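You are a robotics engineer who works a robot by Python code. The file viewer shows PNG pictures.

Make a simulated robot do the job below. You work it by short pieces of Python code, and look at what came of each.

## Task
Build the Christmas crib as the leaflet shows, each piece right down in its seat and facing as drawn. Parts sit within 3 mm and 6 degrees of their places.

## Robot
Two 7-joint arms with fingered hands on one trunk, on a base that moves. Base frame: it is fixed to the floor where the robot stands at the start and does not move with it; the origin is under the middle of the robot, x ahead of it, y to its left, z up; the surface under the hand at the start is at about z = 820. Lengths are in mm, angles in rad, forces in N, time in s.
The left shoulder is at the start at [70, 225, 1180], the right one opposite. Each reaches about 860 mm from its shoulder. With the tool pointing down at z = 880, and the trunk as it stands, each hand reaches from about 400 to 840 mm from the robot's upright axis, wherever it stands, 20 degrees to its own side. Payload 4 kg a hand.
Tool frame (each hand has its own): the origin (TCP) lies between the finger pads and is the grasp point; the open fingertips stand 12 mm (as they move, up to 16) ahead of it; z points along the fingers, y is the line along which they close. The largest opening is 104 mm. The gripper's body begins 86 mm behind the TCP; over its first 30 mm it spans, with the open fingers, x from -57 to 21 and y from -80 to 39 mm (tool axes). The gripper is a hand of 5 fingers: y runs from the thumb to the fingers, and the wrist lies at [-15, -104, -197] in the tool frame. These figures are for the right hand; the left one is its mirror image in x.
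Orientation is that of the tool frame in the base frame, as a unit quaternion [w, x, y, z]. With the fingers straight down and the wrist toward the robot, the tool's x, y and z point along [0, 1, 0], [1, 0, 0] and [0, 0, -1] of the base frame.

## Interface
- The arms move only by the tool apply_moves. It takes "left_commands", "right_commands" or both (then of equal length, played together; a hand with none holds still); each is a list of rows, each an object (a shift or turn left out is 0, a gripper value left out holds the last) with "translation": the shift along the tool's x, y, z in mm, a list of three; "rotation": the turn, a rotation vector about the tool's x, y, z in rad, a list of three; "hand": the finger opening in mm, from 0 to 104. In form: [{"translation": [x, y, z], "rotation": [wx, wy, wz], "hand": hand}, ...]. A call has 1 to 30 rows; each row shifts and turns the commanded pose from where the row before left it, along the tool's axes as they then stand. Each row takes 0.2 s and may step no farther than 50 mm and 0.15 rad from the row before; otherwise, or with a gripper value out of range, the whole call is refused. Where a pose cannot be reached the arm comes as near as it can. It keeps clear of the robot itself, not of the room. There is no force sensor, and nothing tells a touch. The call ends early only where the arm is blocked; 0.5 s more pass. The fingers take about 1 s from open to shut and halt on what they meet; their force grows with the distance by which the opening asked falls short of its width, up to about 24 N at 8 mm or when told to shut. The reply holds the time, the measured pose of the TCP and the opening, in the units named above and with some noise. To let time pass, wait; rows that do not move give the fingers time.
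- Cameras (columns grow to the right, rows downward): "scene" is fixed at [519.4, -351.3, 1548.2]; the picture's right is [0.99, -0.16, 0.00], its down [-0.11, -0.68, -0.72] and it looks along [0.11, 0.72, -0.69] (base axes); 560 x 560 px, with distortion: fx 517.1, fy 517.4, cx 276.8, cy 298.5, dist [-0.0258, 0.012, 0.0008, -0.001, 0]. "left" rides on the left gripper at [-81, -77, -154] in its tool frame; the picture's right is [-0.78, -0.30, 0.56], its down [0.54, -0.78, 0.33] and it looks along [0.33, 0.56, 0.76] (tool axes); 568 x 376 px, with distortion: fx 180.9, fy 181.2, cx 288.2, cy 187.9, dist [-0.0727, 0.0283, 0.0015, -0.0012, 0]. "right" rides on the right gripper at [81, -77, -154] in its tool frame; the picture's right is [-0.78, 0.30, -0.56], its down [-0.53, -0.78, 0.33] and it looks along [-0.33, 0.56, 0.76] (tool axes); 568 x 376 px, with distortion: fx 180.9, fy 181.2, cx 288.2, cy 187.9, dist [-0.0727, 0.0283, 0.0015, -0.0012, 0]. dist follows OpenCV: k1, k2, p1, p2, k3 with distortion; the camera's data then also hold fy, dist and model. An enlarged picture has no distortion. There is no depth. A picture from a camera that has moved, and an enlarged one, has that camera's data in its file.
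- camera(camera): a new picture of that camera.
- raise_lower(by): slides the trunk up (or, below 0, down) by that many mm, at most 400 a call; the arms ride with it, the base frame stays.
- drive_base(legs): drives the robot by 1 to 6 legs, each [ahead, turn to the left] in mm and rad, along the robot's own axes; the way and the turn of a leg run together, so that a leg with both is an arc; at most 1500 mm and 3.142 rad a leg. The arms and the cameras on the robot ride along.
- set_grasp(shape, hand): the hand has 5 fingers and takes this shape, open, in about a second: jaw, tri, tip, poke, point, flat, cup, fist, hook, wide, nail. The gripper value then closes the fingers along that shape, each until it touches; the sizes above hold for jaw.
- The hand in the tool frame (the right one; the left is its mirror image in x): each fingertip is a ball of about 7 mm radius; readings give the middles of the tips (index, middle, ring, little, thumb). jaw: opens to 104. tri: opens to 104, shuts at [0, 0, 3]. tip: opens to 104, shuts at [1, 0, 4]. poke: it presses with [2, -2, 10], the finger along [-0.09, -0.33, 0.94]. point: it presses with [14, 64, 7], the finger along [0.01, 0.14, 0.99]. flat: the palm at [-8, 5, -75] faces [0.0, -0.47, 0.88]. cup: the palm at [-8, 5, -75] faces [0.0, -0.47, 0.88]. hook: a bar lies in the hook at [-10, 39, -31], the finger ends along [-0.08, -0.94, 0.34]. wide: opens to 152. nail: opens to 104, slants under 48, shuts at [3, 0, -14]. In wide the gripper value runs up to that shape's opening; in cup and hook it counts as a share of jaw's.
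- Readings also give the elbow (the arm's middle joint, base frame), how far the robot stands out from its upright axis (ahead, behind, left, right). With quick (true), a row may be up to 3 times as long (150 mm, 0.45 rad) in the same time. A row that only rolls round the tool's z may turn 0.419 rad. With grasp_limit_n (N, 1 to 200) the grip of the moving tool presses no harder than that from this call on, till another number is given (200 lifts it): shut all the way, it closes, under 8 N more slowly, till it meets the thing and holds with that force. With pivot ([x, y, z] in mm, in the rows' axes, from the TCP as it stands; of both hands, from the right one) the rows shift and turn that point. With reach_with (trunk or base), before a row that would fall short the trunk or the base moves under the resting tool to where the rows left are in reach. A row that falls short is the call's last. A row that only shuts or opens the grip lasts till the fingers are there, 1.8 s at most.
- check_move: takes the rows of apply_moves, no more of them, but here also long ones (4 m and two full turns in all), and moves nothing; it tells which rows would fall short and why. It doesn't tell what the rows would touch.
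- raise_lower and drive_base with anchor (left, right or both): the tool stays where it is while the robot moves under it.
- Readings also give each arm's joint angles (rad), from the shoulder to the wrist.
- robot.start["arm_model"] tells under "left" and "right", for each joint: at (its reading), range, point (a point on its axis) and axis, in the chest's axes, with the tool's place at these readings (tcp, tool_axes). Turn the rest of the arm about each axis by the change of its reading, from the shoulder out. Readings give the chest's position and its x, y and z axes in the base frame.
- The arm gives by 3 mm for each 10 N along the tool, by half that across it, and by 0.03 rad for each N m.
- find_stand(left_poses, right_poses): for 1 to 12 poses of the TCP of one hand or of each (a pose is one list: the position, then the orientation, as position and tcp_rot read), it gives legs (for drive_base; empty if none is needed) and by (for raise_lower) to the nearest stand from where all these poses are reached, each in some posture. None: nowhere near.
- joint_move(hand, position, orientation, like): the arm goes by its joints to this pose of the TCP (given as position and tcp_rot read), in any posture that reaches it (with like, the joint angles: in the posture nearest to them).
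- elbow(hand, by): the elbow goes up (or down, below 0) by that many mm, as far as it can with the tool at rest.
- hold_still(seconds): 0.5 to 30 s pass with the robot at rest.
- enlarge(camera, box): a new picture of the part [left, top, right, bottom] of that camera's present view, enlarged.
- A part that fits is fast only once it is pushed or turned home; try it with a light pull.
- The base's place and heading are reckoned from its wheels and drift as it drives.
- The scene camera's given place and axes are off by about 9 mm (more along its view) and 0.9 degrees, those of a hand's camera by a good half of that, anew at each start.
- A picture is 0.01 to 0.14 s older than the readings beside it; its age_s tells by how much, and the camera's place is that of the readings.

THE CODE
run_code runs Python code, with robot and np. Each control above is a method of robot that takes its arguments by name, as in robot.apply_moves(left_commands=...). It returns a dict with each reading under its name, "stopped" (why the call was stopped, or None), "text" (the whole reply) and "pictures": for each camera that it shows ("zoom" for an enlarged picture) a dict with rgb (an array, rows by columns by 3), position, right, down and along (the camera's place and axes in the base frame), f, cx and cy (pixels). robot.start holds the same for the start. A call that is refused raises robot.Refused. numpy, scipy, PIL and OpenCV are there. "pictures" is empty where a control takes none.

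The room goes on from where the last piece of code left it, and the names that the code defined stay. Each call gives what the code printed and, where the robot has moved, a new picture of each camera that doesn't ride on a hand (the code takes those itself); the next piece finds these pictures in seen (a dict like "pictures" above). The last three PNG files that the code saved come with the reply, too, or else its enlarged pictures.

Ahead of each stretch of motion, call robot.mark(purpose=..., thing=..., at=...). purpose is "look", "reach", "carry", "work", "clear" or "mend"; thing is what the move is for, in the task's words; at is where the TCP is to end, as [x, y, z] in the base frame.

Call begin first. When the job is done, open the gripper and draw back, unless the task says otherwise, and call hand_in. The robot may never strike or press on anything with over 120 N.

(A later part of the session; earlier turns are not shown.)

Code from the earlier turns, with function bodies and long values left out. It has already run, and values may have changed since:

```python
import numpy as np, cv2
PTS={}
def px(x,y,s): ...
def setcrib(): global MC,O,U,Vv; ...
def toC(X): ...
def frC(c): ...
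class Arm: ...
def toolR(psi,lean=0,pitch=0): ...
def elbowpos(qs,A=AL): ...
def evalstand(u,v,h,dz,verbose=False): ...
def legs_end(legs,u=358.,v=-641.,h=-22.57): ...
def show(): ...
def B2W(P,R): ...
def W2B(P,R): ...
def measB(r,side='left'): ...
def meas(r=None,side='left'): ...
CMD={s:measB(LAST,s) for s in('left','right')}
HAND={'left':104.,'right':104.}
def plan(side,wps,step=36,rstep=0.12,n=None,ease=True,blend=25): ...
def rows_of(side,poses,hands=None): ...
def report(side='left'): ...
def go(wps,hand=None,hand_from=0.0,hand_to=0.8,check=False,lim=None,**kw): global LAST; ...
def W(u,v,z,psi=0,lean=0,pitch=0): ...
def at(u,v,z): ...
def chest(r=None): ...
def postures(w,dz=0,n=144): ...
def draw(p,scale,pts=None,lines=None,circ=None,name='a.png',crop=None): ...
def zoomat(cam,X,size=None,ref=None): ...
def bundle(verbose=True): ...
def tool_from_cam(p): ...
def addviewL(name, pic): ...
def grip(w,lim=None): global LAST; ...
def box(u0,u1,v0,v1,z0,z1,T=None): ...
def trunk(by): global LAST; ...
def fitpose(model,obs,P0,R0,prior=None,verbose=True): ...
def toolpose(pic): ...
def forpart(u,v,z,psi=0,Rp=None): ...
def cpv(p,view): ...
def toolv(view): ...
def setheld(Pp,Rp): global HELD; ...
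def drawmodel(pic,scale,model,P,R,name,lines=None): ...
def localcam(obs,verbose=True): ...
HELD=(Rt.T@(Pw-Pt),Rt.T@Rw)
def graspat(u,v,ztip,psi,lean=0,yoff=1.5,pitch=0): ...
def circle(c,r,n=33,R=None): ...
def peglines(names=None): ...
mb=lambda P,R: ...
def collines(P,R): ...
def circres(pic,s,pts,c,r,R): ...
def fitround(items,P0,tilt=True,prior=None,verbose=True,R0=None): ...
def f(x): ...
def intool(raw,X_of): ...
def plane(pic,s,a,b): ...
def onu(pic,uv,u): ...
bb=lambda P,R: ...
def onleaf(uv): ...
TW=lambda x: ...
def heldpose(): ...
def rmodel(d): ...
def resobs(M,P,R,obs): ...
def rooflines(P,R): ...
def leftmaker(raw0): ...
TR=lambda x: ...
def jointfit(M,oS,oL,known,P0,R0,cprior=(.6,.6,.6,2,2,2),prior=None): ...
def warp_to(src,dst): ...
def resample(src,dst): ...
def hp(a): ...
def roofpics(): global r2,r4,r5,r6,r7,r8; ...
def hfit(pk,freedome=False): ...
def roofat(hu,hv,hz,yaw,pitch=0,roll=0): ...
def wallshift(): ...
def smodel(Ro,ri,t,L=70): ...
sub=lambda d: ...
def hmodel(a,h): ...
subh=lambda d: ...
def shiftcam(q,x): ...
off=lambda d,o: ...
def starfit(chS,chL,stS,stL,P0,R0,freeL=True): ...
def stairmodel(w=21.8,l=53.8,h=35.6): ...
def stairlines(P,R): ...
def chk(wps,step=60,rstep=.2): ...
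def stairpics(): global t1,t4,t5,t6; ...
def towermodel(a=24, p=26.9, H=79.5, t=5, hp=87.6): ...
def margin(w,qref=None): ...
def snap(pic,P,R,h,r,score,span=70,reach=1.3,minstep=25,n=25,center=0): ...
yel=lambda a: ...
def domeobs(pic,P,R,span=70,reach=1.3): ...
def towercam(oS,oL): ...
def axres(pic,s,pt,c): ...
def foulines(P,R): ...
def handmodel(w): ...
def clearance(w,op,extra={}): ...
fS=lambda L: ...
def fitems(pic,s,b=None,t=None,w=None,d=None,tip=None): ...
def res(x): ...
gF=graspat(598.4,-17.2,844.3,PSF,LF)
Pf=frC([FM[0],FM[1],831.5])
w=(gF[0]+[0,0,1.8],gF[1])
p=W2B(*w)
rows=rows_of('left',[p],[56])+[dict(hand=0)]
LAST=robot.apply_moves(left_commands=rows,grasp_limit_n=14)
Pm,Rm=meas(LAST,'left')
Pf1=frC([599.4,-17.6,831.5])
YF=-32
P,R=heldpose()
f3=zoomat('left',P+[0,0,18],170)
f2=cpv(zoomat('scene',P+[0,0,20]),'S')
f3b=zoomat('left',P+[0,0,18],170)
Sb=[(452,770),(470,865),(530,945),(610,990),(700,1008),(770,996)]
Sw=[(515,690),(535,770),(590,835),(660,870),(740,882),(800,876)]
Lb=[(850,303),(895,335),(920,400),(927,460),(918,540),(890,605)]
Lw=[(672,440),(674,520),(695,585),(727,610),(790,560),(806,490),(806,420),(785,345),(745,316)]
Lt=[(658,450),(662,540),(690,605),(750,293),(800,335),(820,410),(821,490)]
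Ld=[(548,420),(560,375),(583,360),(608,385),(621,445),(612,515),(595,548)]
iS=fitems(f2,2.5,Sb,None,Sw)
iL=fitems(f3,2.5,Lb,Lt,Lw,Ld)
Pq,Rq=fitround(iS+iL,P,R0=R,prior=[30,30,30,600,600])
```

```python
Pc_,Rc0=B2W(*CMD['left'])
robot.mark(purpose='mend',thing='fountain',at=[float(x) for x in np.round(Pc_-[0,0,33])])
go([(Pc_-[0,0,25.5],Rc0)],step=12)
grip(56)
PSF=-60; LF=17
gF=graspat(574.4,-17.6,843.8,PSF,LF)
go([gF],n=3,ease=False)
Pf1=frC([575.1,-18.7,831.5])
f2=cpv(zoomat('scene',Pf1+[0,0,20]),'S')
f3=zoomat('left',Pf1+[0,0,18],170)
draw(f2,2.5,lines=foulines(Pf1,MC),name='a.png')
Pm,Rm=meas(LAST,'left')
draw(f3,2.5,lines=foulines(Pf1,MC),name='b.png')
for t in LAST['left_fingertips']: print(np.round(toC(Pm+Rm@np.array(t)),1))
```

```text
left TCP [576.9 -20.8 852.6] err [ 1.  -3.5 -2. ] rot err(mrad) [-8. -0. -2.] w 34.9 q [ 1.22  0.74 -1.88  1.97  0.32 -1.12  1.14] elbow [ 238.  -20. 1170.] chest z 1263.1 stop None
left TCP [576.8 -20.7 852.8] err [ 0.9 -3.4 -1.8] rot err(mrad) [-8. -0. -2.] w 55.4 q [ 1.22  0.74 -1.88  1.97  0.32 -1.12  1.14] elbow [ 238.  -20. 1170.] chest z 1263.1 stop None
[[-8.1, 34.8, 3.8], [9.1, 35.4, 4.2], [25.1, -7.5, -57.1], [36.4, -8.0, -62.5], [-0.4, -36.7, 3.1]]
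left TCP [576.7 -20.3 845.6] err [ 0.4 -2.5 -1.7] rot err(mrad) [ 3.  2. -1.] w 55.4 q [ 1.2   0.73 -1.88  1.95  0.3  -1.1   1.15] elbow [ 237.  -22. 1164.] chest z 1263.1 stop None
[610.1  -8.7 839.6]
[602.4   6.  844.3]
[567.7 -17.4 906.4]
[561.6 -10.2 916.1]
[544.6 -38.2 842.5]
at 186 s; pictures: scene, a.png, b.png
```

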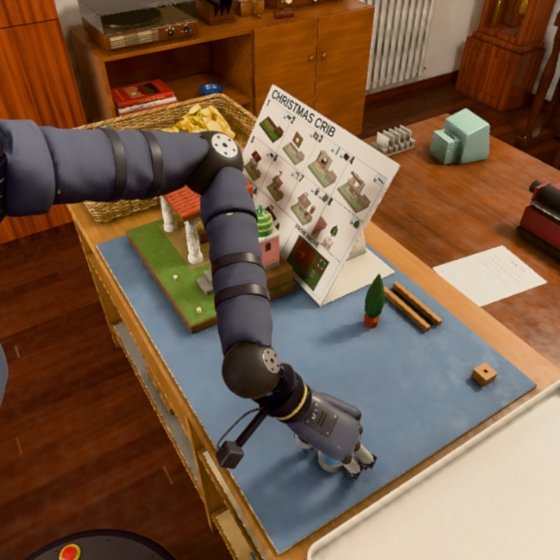

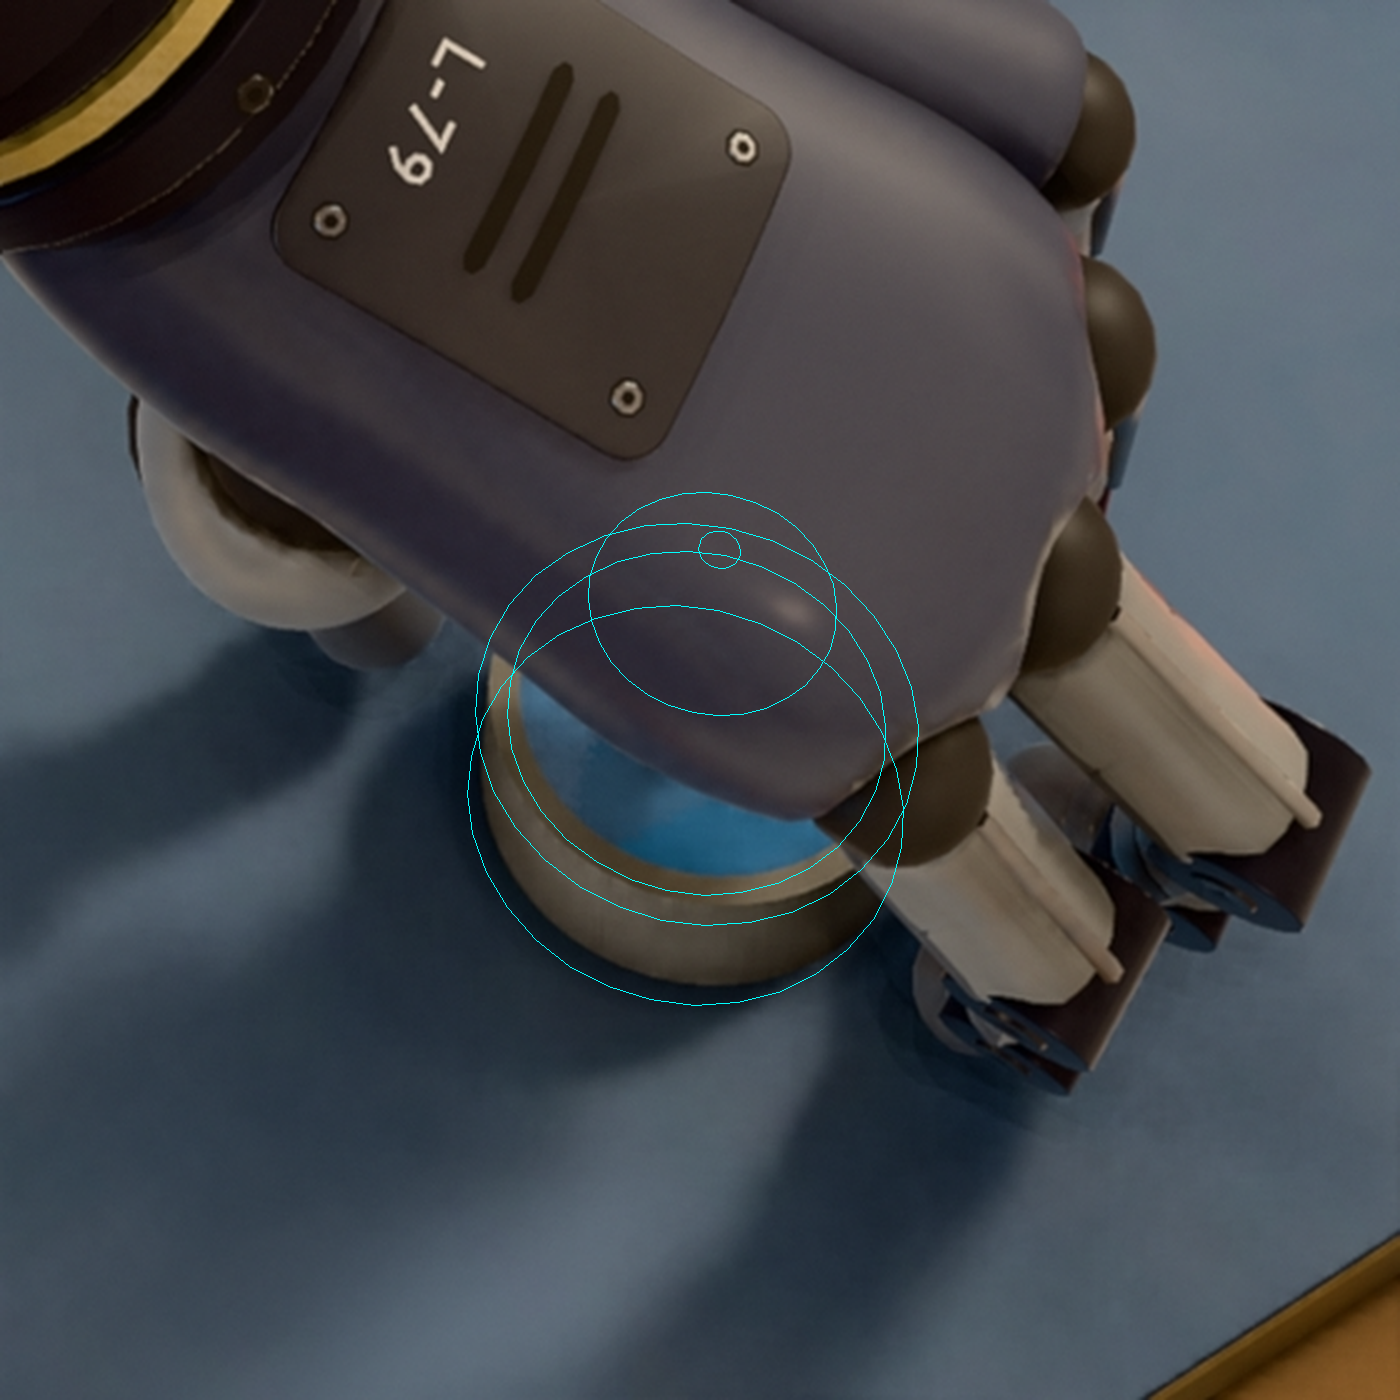

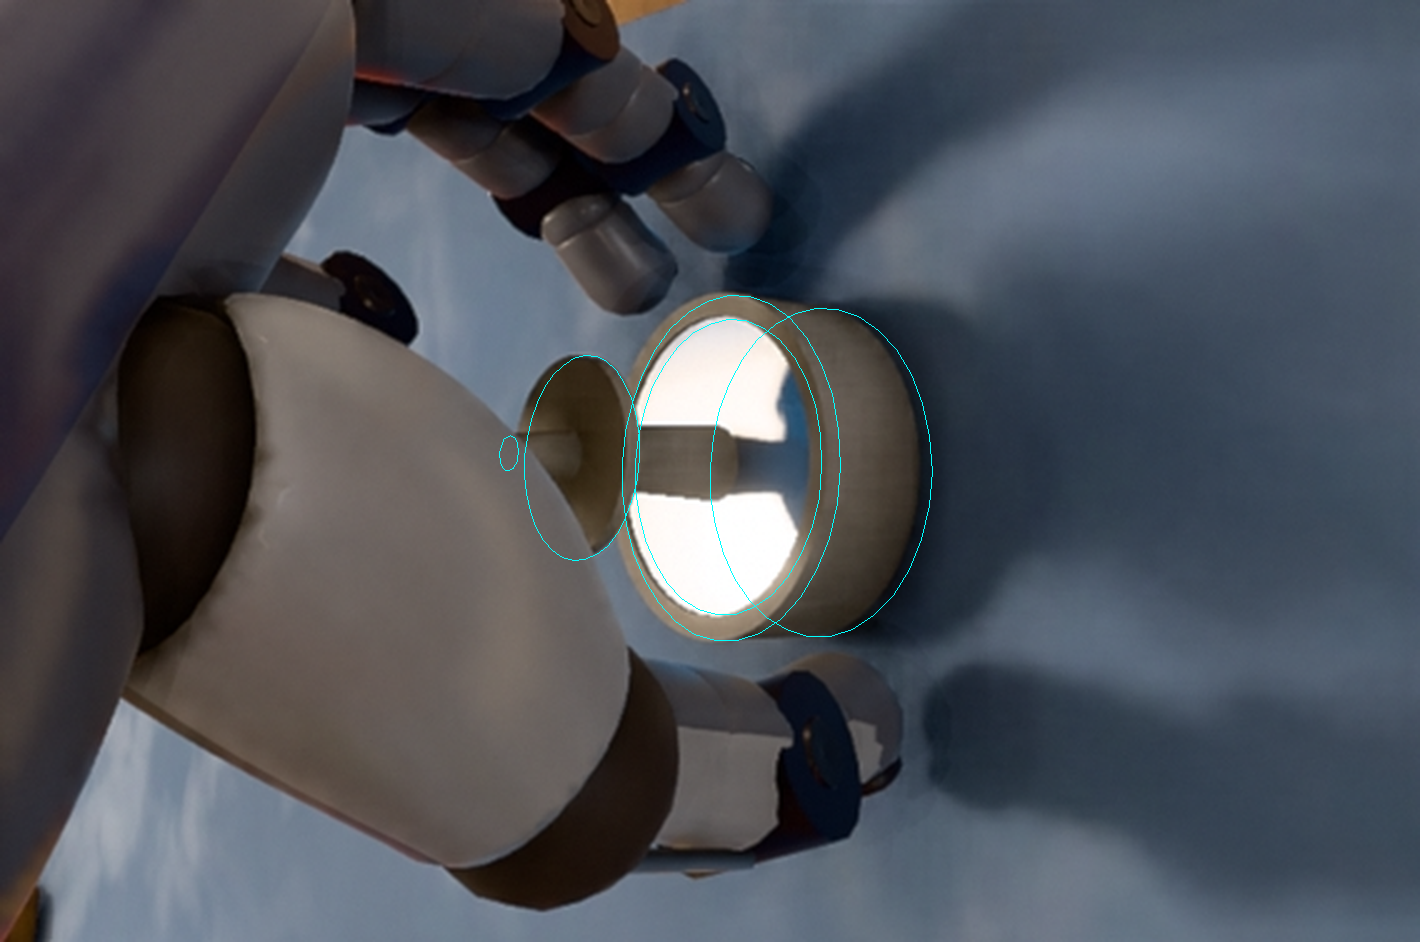

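```python
Sb=[(481,770),(500,860),(560,935),(640,975),(720,986),(800,968),(860,925)]
Sw=[(521,690),(535,765),(580,830),(650,867),(725,876),(800,860)]
Lb=[(830,308),(880,345),(910,405),(918,470),(908,545),(875,608),(830,636)]
Lw=[(637,410),(670,345),(730,317),(780,345),(805,410),(809,470),(797,540),(765,595),(718,617),(665,590),(631,520)]
Lt=[(640,358),(680,310),(732,292),(790,320),(822,390),(829,470),(812,560),(770,622),(715,641),(660,615),(622,545)]
Ld=[(520,420),(540,375),(578,354),(610,375)]
iS=fitems(f2,2.5,Sb,None,Sw); iL=fitems(f3,2.5,Lb,Lt,Lw,Ld)
Pa,_=fitround(iS+iL,Pf1,tilt=False); Pb,_=fitround(iL,Pf1,tilt=False); Pd,_=fitround(iS,Pf1,tilt=False,prior=[30,30,.1,.1,.1])
for X in (Pa,Pb,Pd): print(np.round(Rm.T@(X+[0,0,11.5]-Pm),1))
```

```text
fit [574.9 -17.3 832.2] tilt deg [0. 0. 0.] res [-0.3 -0.3 -0.4 -0.7 -0.7 -0.7 -0.8 -0.3 -0.3  0.  -0.4 -0.7 -0.7  0.5
 -0.  -0.1 -0.3 -0.   0.4  0.2  0.1  0.3  0.7  1.1  0.5  0.1  0.3  0.3
 -0.2 -0.3 -0.2 -0.3  0.1  0.6  0.8  0.1 -0.1  0.1  0.3  0.2 -0.3 -0.2
  0.1  0.3  0.4  0.3]
fit [575.1 -18.4 833. ] tilt deg [-0.  0.  0.] res [ 0.1 -0.5 -0.5 -0.6 -0.2  0.3  0.3  0.   0.   0.3  0.6  0.1 -0.1  0.2
  0.3 -0.1 -0.1 -0.1 -0.3 -0.1  0.2  0.4 -0.2 -0.3 -0.   0.3  0.3 -0.2
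 -0.1 -0.   0.1  0.1  0.1]
fit [574.1 -16.7 831.5] tilt deg [0. 0. 0.] res [-0.3 -0.1  0.1 -0.1 -0.1 -0.1 -0.3 -0.3 -0.   0.5  0.2 -0.1 -0.1]
[ 2.7 -0.   2.8]
[ 1.9 -0.4  1.8]
[ 3.5 -0.5  3.8]
at 186 s; pictures: none, as the robot has not moved
```

```python
gF=graspat(573.6,-16.0,842.4,PSF,LF); p=W2B(*gF)
rows=rows_of('left',[p],[51])+[dict(hand=0)]
LAST=robot.apply_moves(left_commands=rows,grasp_limit_n=12); CMD['left']=p; HAND['left']=0; report(); print(LAST['left_fingertips'])
Pm,Rm=meas(LAST,'left')
for t in LAST['left_fingertips']: print(np.round(toC(Pm+Rm@np.array(t)),1))
Pf1=frC([574.8,-16.8,831.5])
f2=cpv(zoomat('scene',Pf1+[0,0,20]),'S')
f3=zoomat('left',Pf1+[0,0,18],170)
draw(f2,2.5,lines=foulines(Pf1,MC),name='a.png')
draw(f3,2.5,lines=foulines(Pf1,MC),name='b.png')
```

```text
left TCP [575.7 -18.  845.7] err [ 0.3 -1.9 -0.2] rot err(mrad) [-1. -0. -1.] w 37.8 q [ 1.2   0.74 -1.88  1.95  0.3  -1.09  1.14] elbow [ 236.  -24. 1166.] chest z 1263.1 stop None
[[-8.9, 24.5, 5.1], [8.8, 26.9, 4.3], [24.8, -7.3, -55.5], [36.4, -8.0, -62.5], [0.0, -28.9, 3.5]]
[600.4 -11.9 838.2]
[594.2   3.8 844.2]
[565.6 -15.2 906. ]
[560.5  -7.7 916.1]
[550.1 -31.6 842.4]
at 187 s; pictures: scene, a.png, b.png
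```

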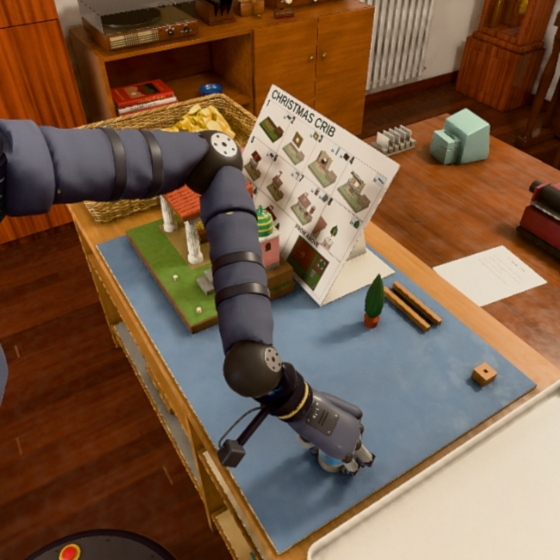

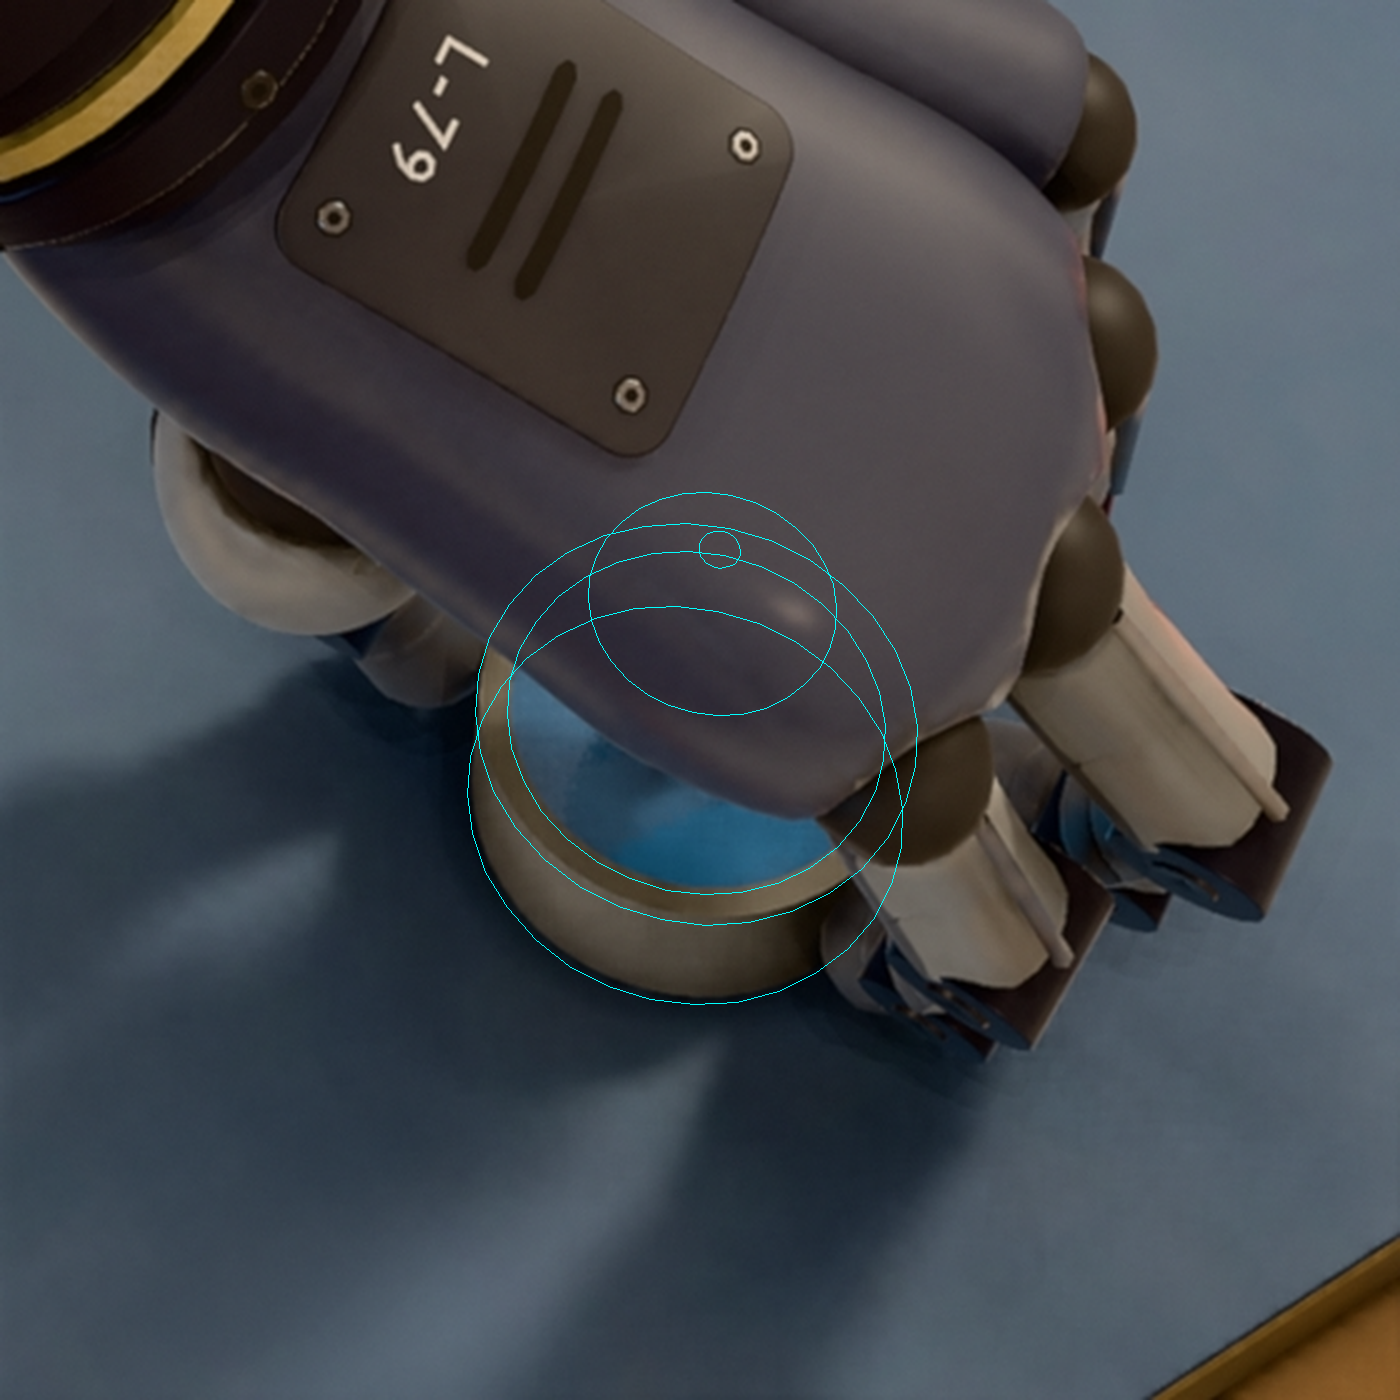

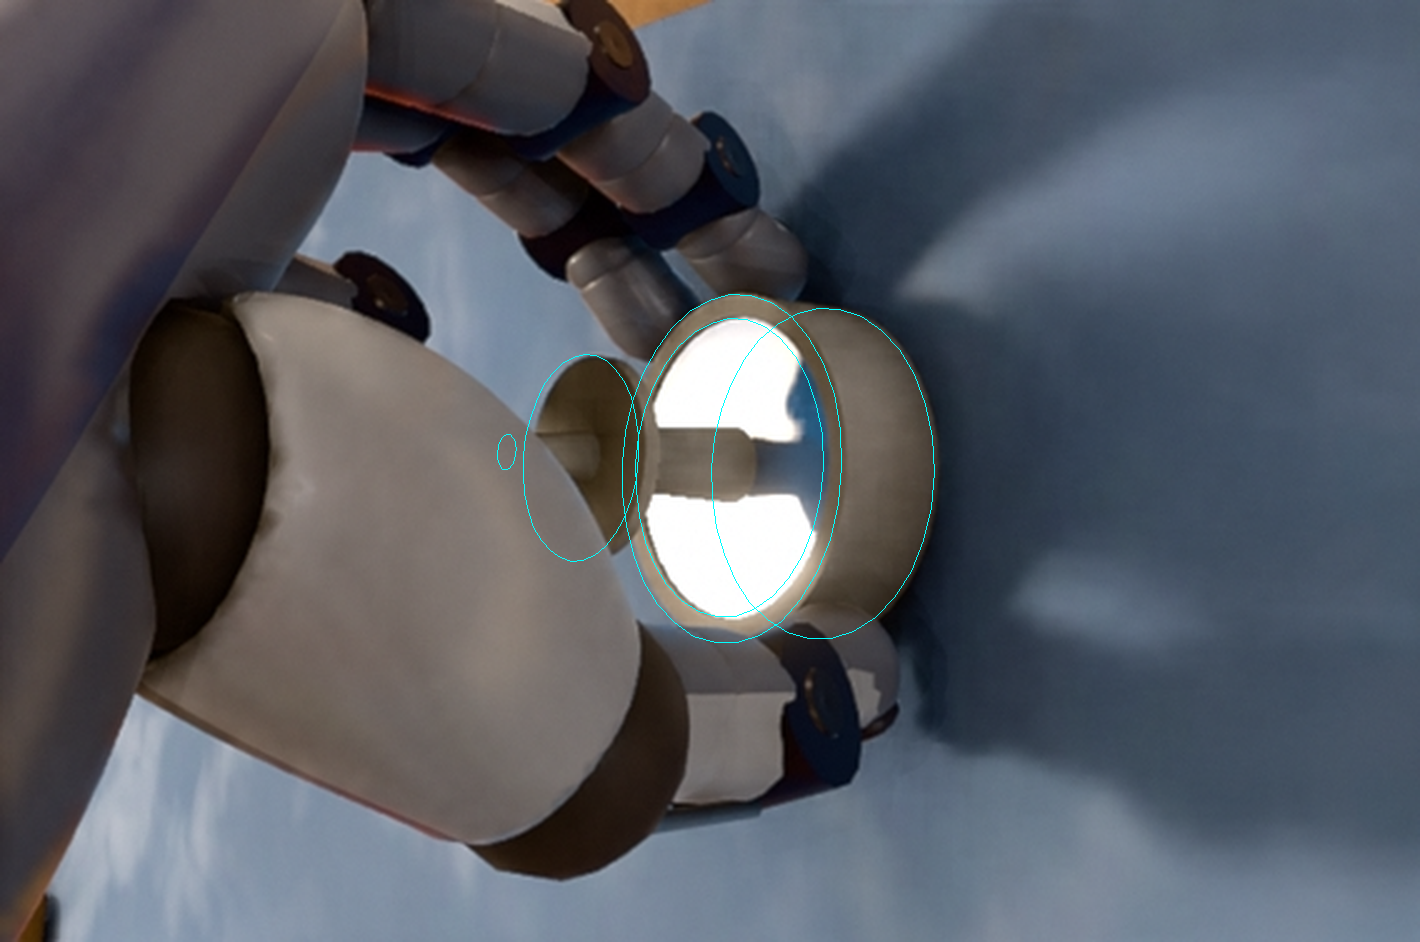

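```python
setheld(frC([574.4,-16.8,831.0]),MC)
YF=-30
robot.mark(purpose='carry',thing='fountain',at=[float(x) for x in np.round(forpart(100,-59.9,856.5,YF)[0])])
go([forpart(573.5,-16.8,844,0),forpart(550,-16.5,862,-2)],step=14)
P,R=heldpose()
f2=cpv(zoomat('scene',P+[0,0,20]),'S')
f3=zoomat('left',P+[0,0,18],170)
draw(f2,2.5,lines=foulines(P,R),name='a.png')
draw(f3,2.5,lines=foulines(P,R),name='b.png'); print(LAST['left_fingertips'])
```

```text
left TCP [551.3 -19.4 875. ] err [ 0.2 -3.4 -1.9] rot err(mrad) [-3.  3. -2.] w 35.4 q [ 1.26  0.85 -1.89  2.06  0.34 -1.07  1.09] elbow [ 201.  -19. 1189.] chest z 1266.4 stop None
[[-7.5, 23.6, 4.5], [9.2, 25.8, 3.5], [24.7, -6.1, -65.0], [35.9, -6.5, -70.2], [0.1, -26.5, 3.1]]
at 189 s; pictures: scene, a.png, b.png
```

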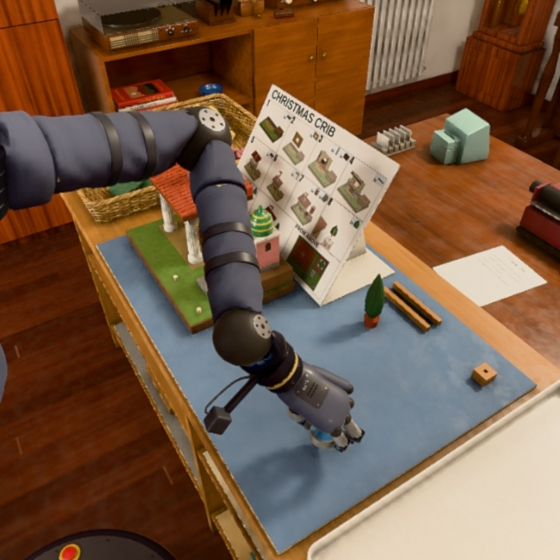

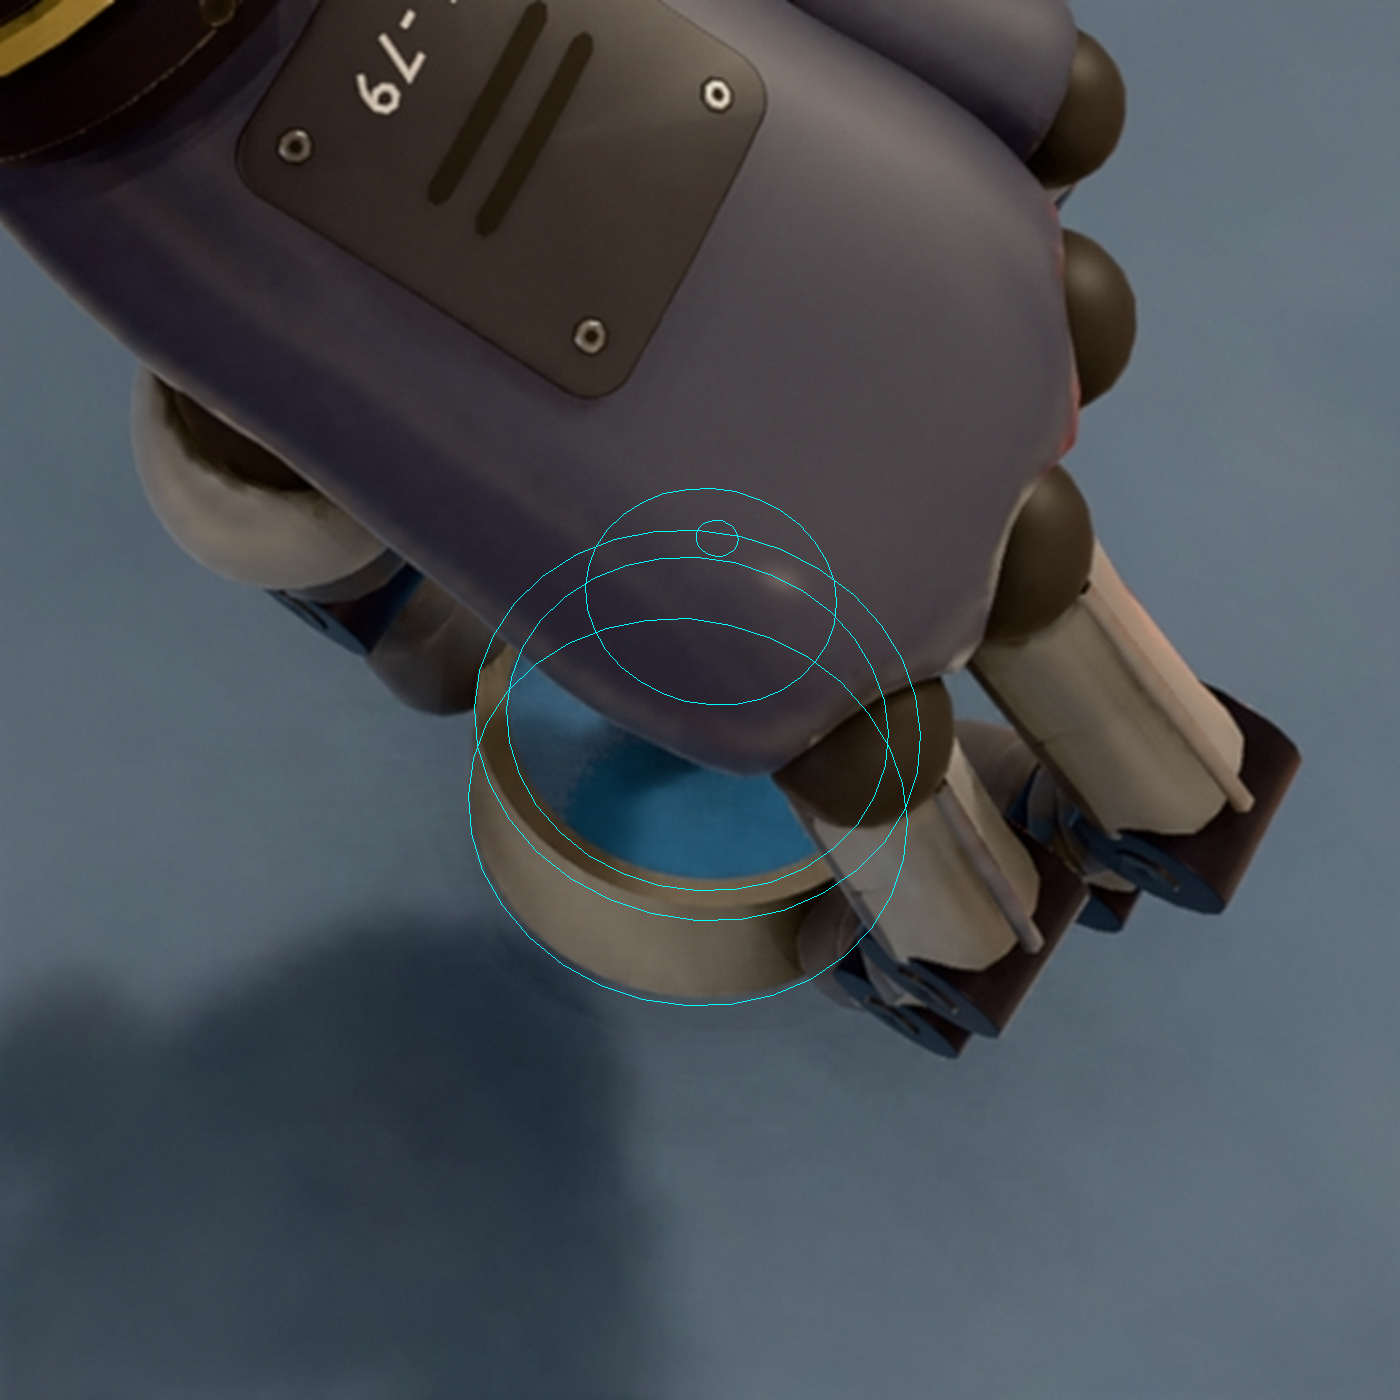

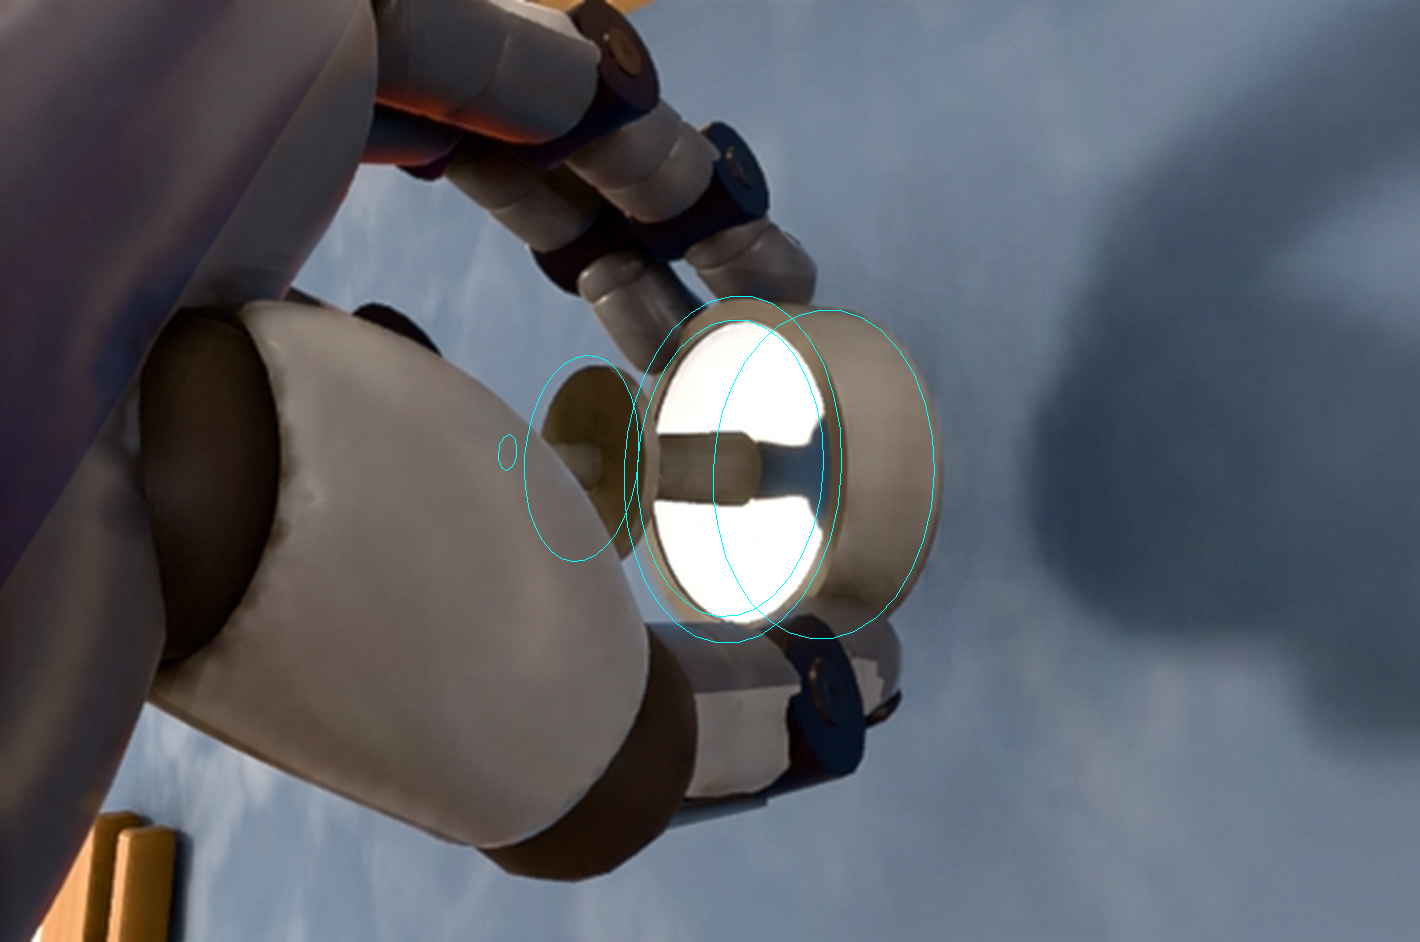

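```python
Sb=[(470,790),(485,870),(540,942),(620,986),(700,999),(775,988)]
Sw=[(510,690),(520,760),(565,825),(635,866),(710,879),(790,864)]
Lb=[(850,310),(900,345),(932,410),(942,480),(930,555),(895,612)]
Lw=[(657,420),(680,360),(745,322),(795,350),(822,410),(829,470),(820,540),(790,595),(738,623),(685,595),(655,525)]
Lt=[(665,365),(700,315),(750,298),(805,325),(838,395),(846,470),(833,560),(665,603),(646,540)]
Ld=[(548,420),(565,382),(600,366),(630,392),(645,450),(640,510)]
iS=fitems(f2,2.5,Sb,None,Sw); iL=fitems(f3,2.5,Lb,Lt,Lw,Ld)
Pa,Ra=fitround(iL,P,R0=R,prior=[30,30,30,200,200])
Pd,Rd=fitround(iS,P,R0=Ra,prior=[3,3,1,10,10])
draw(f3,2.5,lines=foulines(Pa,Ra),name='b.png')
setheld(P+(Pa-P)*.5+(Pd-P)*.5,Ra)
wps=[forpart(380,-12,876,-10),forpart(250,-60,880,-24),forpart(120,-61,877,YF),forpart(100,-59.9,873.5,YF)]
chk(wps)
q0=np.array(LAST['left_joint angles'])
poses=plan('left',wps,step=36)
for p in poses:
    w=B2W(*p); m=margin(w); 
    if m!='far' and m is not None: q0=np.array(m[1])
    print(np.round(toC(w[0])),np.round(toC(w[0]+w[1]@HELD[0])),m,{k:v[0] for k,v in clearance(w,38).items()})
print(np.round(MC.T@wps[-1][1],2))
```

```text
fit [549.9 -17.1 860.5] tilt deg [-1.52 -1.39 -2.  ] res [ 0.3 -0.1 -0.3 -0.2  0.1 -0.  -0.4  0.2  0.3  0.5 -0.  -0.3 -0.   0.5
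 -0.3 -0.1  0.3  0.3  0.2 -0.1 -0.2  0.1  0.1  0.3  0.2 -0.  -0.6 -0.2
 -0.1  0.   0.   0.2]
fit [549.8 -16.3 862. ] tilt deg [-1.48 -1.54 -2.  ] res [-0.1  0.1  0.1  0.1 -0.  -0.1 -0.1 -0.1  0.1  0.  -0.  -0.1]
8 every row is in reach
left fingertips at the last pose, as now bent (base frame): [[435.0, 435.0, 881.0], [451.0, 440.0, 887.0], [432.0, 466.0, 957.0], [440.0, 469.0, 966.0], [422.0, 485.0, 885.0]]
[539. -16. 878.] [537. -16. 862.] (np.float64(0.43), [0.23, 0.61, -0.6, 2.09, 0.22, -1.29, 0.2], [170.0, -167.0, 1001.0]) {}
[509. -15. 881.] [508. -16. 865.] (np.float64(0.37), [-0.05, -0.0, -0.0, 2.14, 0.09, -1.4, -0.6], [277.0, -331.0, 936.0]) {}
[475. -14. 884.] [474. -15. 868.] (np.float64(0.31), [-0.1, 0.04, 0.08, 2.2, 0.19, -1.41, -0.67], [255.0, -336.0, 936.0]) {}
[441. -13. 887.] [440. -14. 871.] (np.float64(0.27), [-0.15, 0.08, 0.17, 2.24, 0.3, -1.42, -0.74], [233.0, -342.0, 939.0]) {}
[407. -12. 889.] [406. -13. 874.] (np.float64(0.24), [-0.2, 0.12, 0.28, 2.27, 0.42, -1.43, -0.82], [213.0, -348.0, 942.0]) {}
[374. -16. 892.] [372. -16. 876.] (np.float64(0.22), [-0.26, 0.14, 0.39, 2.3, 0.55, -1.44, -0.91], [192.0, -357.0, 947.0]) {}
[342. -27. 893.] [340. -27. 877.] (np.float64(0.2), [-0.33, 0.16, 0.5, 2.32, 0.69, -1.45, -1.01], [173.0, -372.0, 955.0]) {}
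[310. -39. 894.] [308. -38. 878.] (np.float64(0.19), [-0.41, 0.18, 0.62, 2.32, 0.84, -1.46, -1.13], [154.0, -387.0, 963.0]) {}
[278. -50. 895.] [276. -50. 879.] (np.float64(0.2), [-0.47, 0.19, 0.73, 2.31, 0.98, -1.48, -1.25], [138.0, -401.0, 973.0]) {}
[245. -59. 895.] [244. -59. 880.] (np.float64(0.24), [-0.53, 0.21, 0.84, 2.27, 1.11, -1.51, -1.36], [123.0, -411.0, 984.0]) {}
[212. -61. 895.] [210. -60. 879.] (np.float64(0.3), [-0.57, 0.24, 0.92, 2.21, 1.22, -1.52, -1.46], [107.0, -414.0, 994.0]) {'stairs': 27}
[178. -61. 894.] [176. -61. 878.] (np.float64(0.38), [-0.61, 0.27, 1.0, 2.13, 1.31, -1.54, -1.55], [91.0, -415.0, 1004.0]) {'stairs': 26}
[144. -61. 893.] [142. -61. 877.] (np.float64(0.46), [-0.69, 0.34, 1.04, 2.04, 1.42, -1.51, -1.64], [67.0, -417.0, 1024.0]) {'roof': 32, 'stairs': 16}
[114. -61. 891.] [112. -61. 876.] (np.float64(0.45), [-0.69, 0.36, 1.1, 1.96, 1.46, -1.56, -1.72], [61.0, -413.0, 1028.0]) {'roof': 15, 'beam': 31, 'colR': 34, 'stairs': 16}
[102. -60. 889.] [100. -60. 873.] (np.float64(0.44), [-0.71, 0.37, 1.11, 1.92, 1.48, -1.55, -1.76], [55.0, -412.0, 1033.0]) {'roof': 14, 'beam': 25, 'colR': 26, 'stairs': 16}
[[ 0.    1.   -0.01]
 [ 0.95  0.    0.33]
 [ 0.33 -0.01 -0.95]]
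at 189 s; pictures: scene, b.png
```

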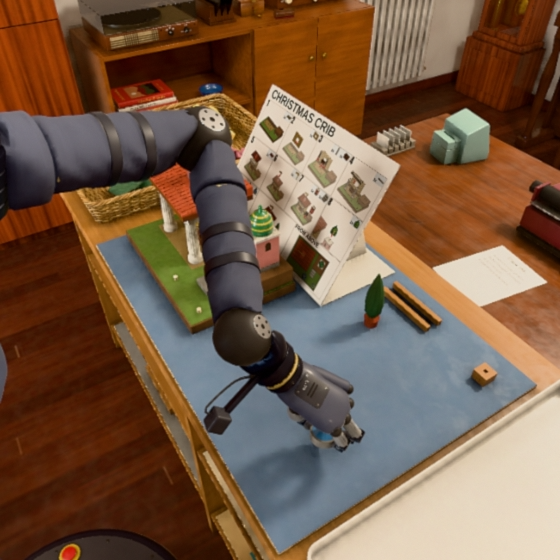

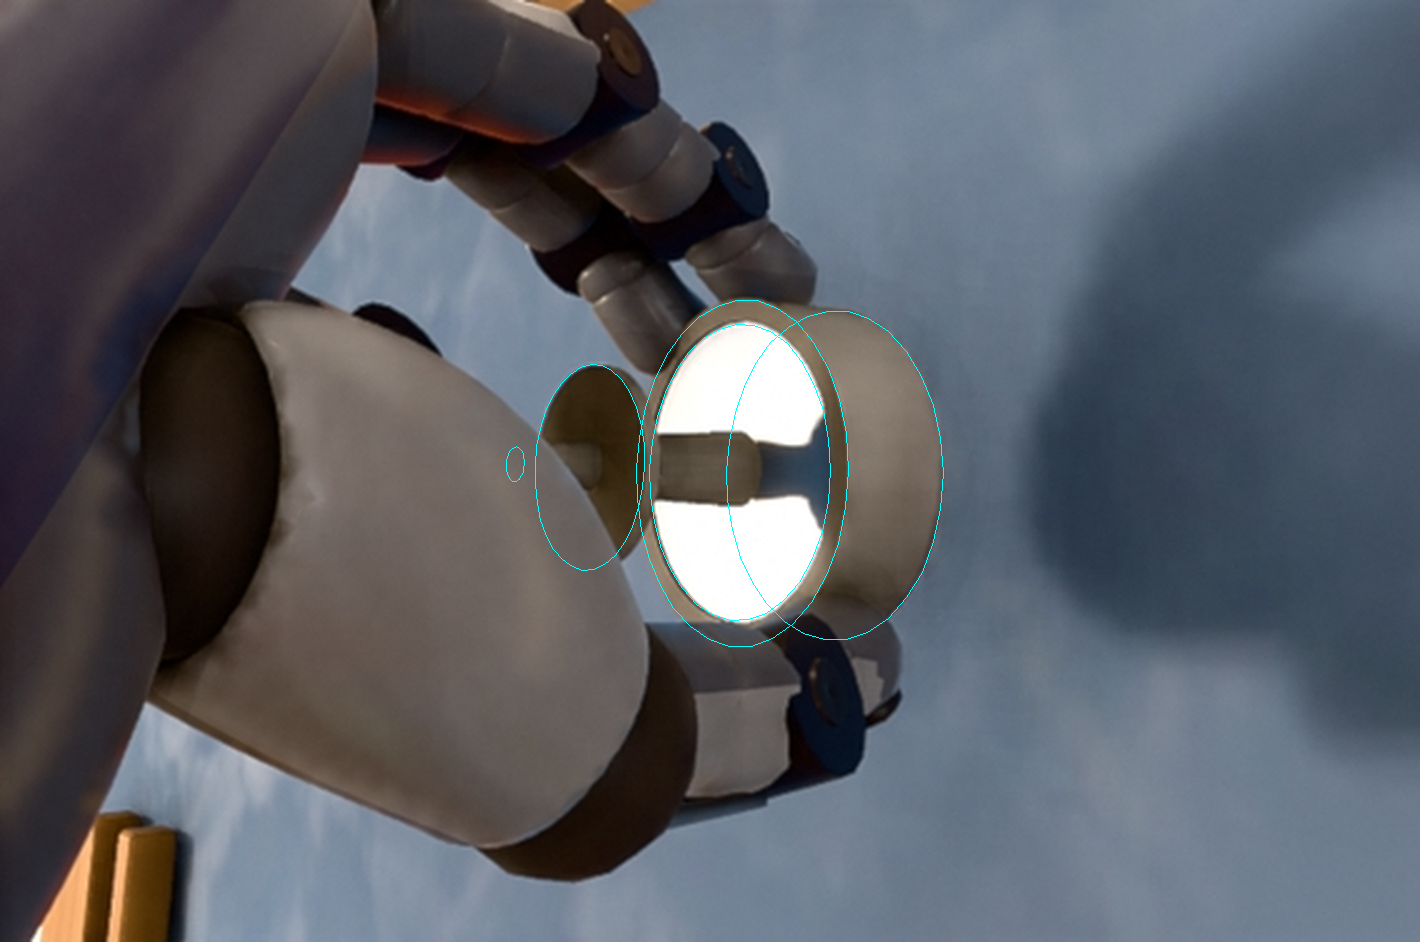

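```python
go(wps,step=36)
P,R=heldpose()
f2=cpv(zoomat('scene',frC([100,-60,880])),'S')
f3=zoomat('left',P+[0,0,10],170)
f4=zoomat('left',P+[0,0,10],380)
draw(f2,2.5,lines=foulines(P,R)+peglines(['pFou','pTree']),name='a.png')
draw(f3,2.5,lines=foulines(P,R)+peglines(['pFou']),name='b.png')
draw(f4,2.5,pts=[PTS[k] for k in PTS if k[0] in 'Ss'],lines=peglines(['pFou','pTree']),name='c.png')
print(LAST['left_fingertips'])
```

```text
left TCP [100.5 -60.8 886.7] err [-1.1 -0.5 -2.5] rot err(mrad) [-6. -0. -5.] w 35.4 q [ 0.7   2.04 -1.88  1.92  0.28  0.51  0.15] elbow [ -28. -238. 1362.] chest z 1263.8 stop None
[[-7.5, 23.6, 4.5], [9.2, 25.8, 3.5], [24.8, -4.6, -64.8], [36.5, -5.7, -70.2], [0.1, -26.5, 3.1]]
at 192 s; pictures: scene, a.png, b.png, c.png
```

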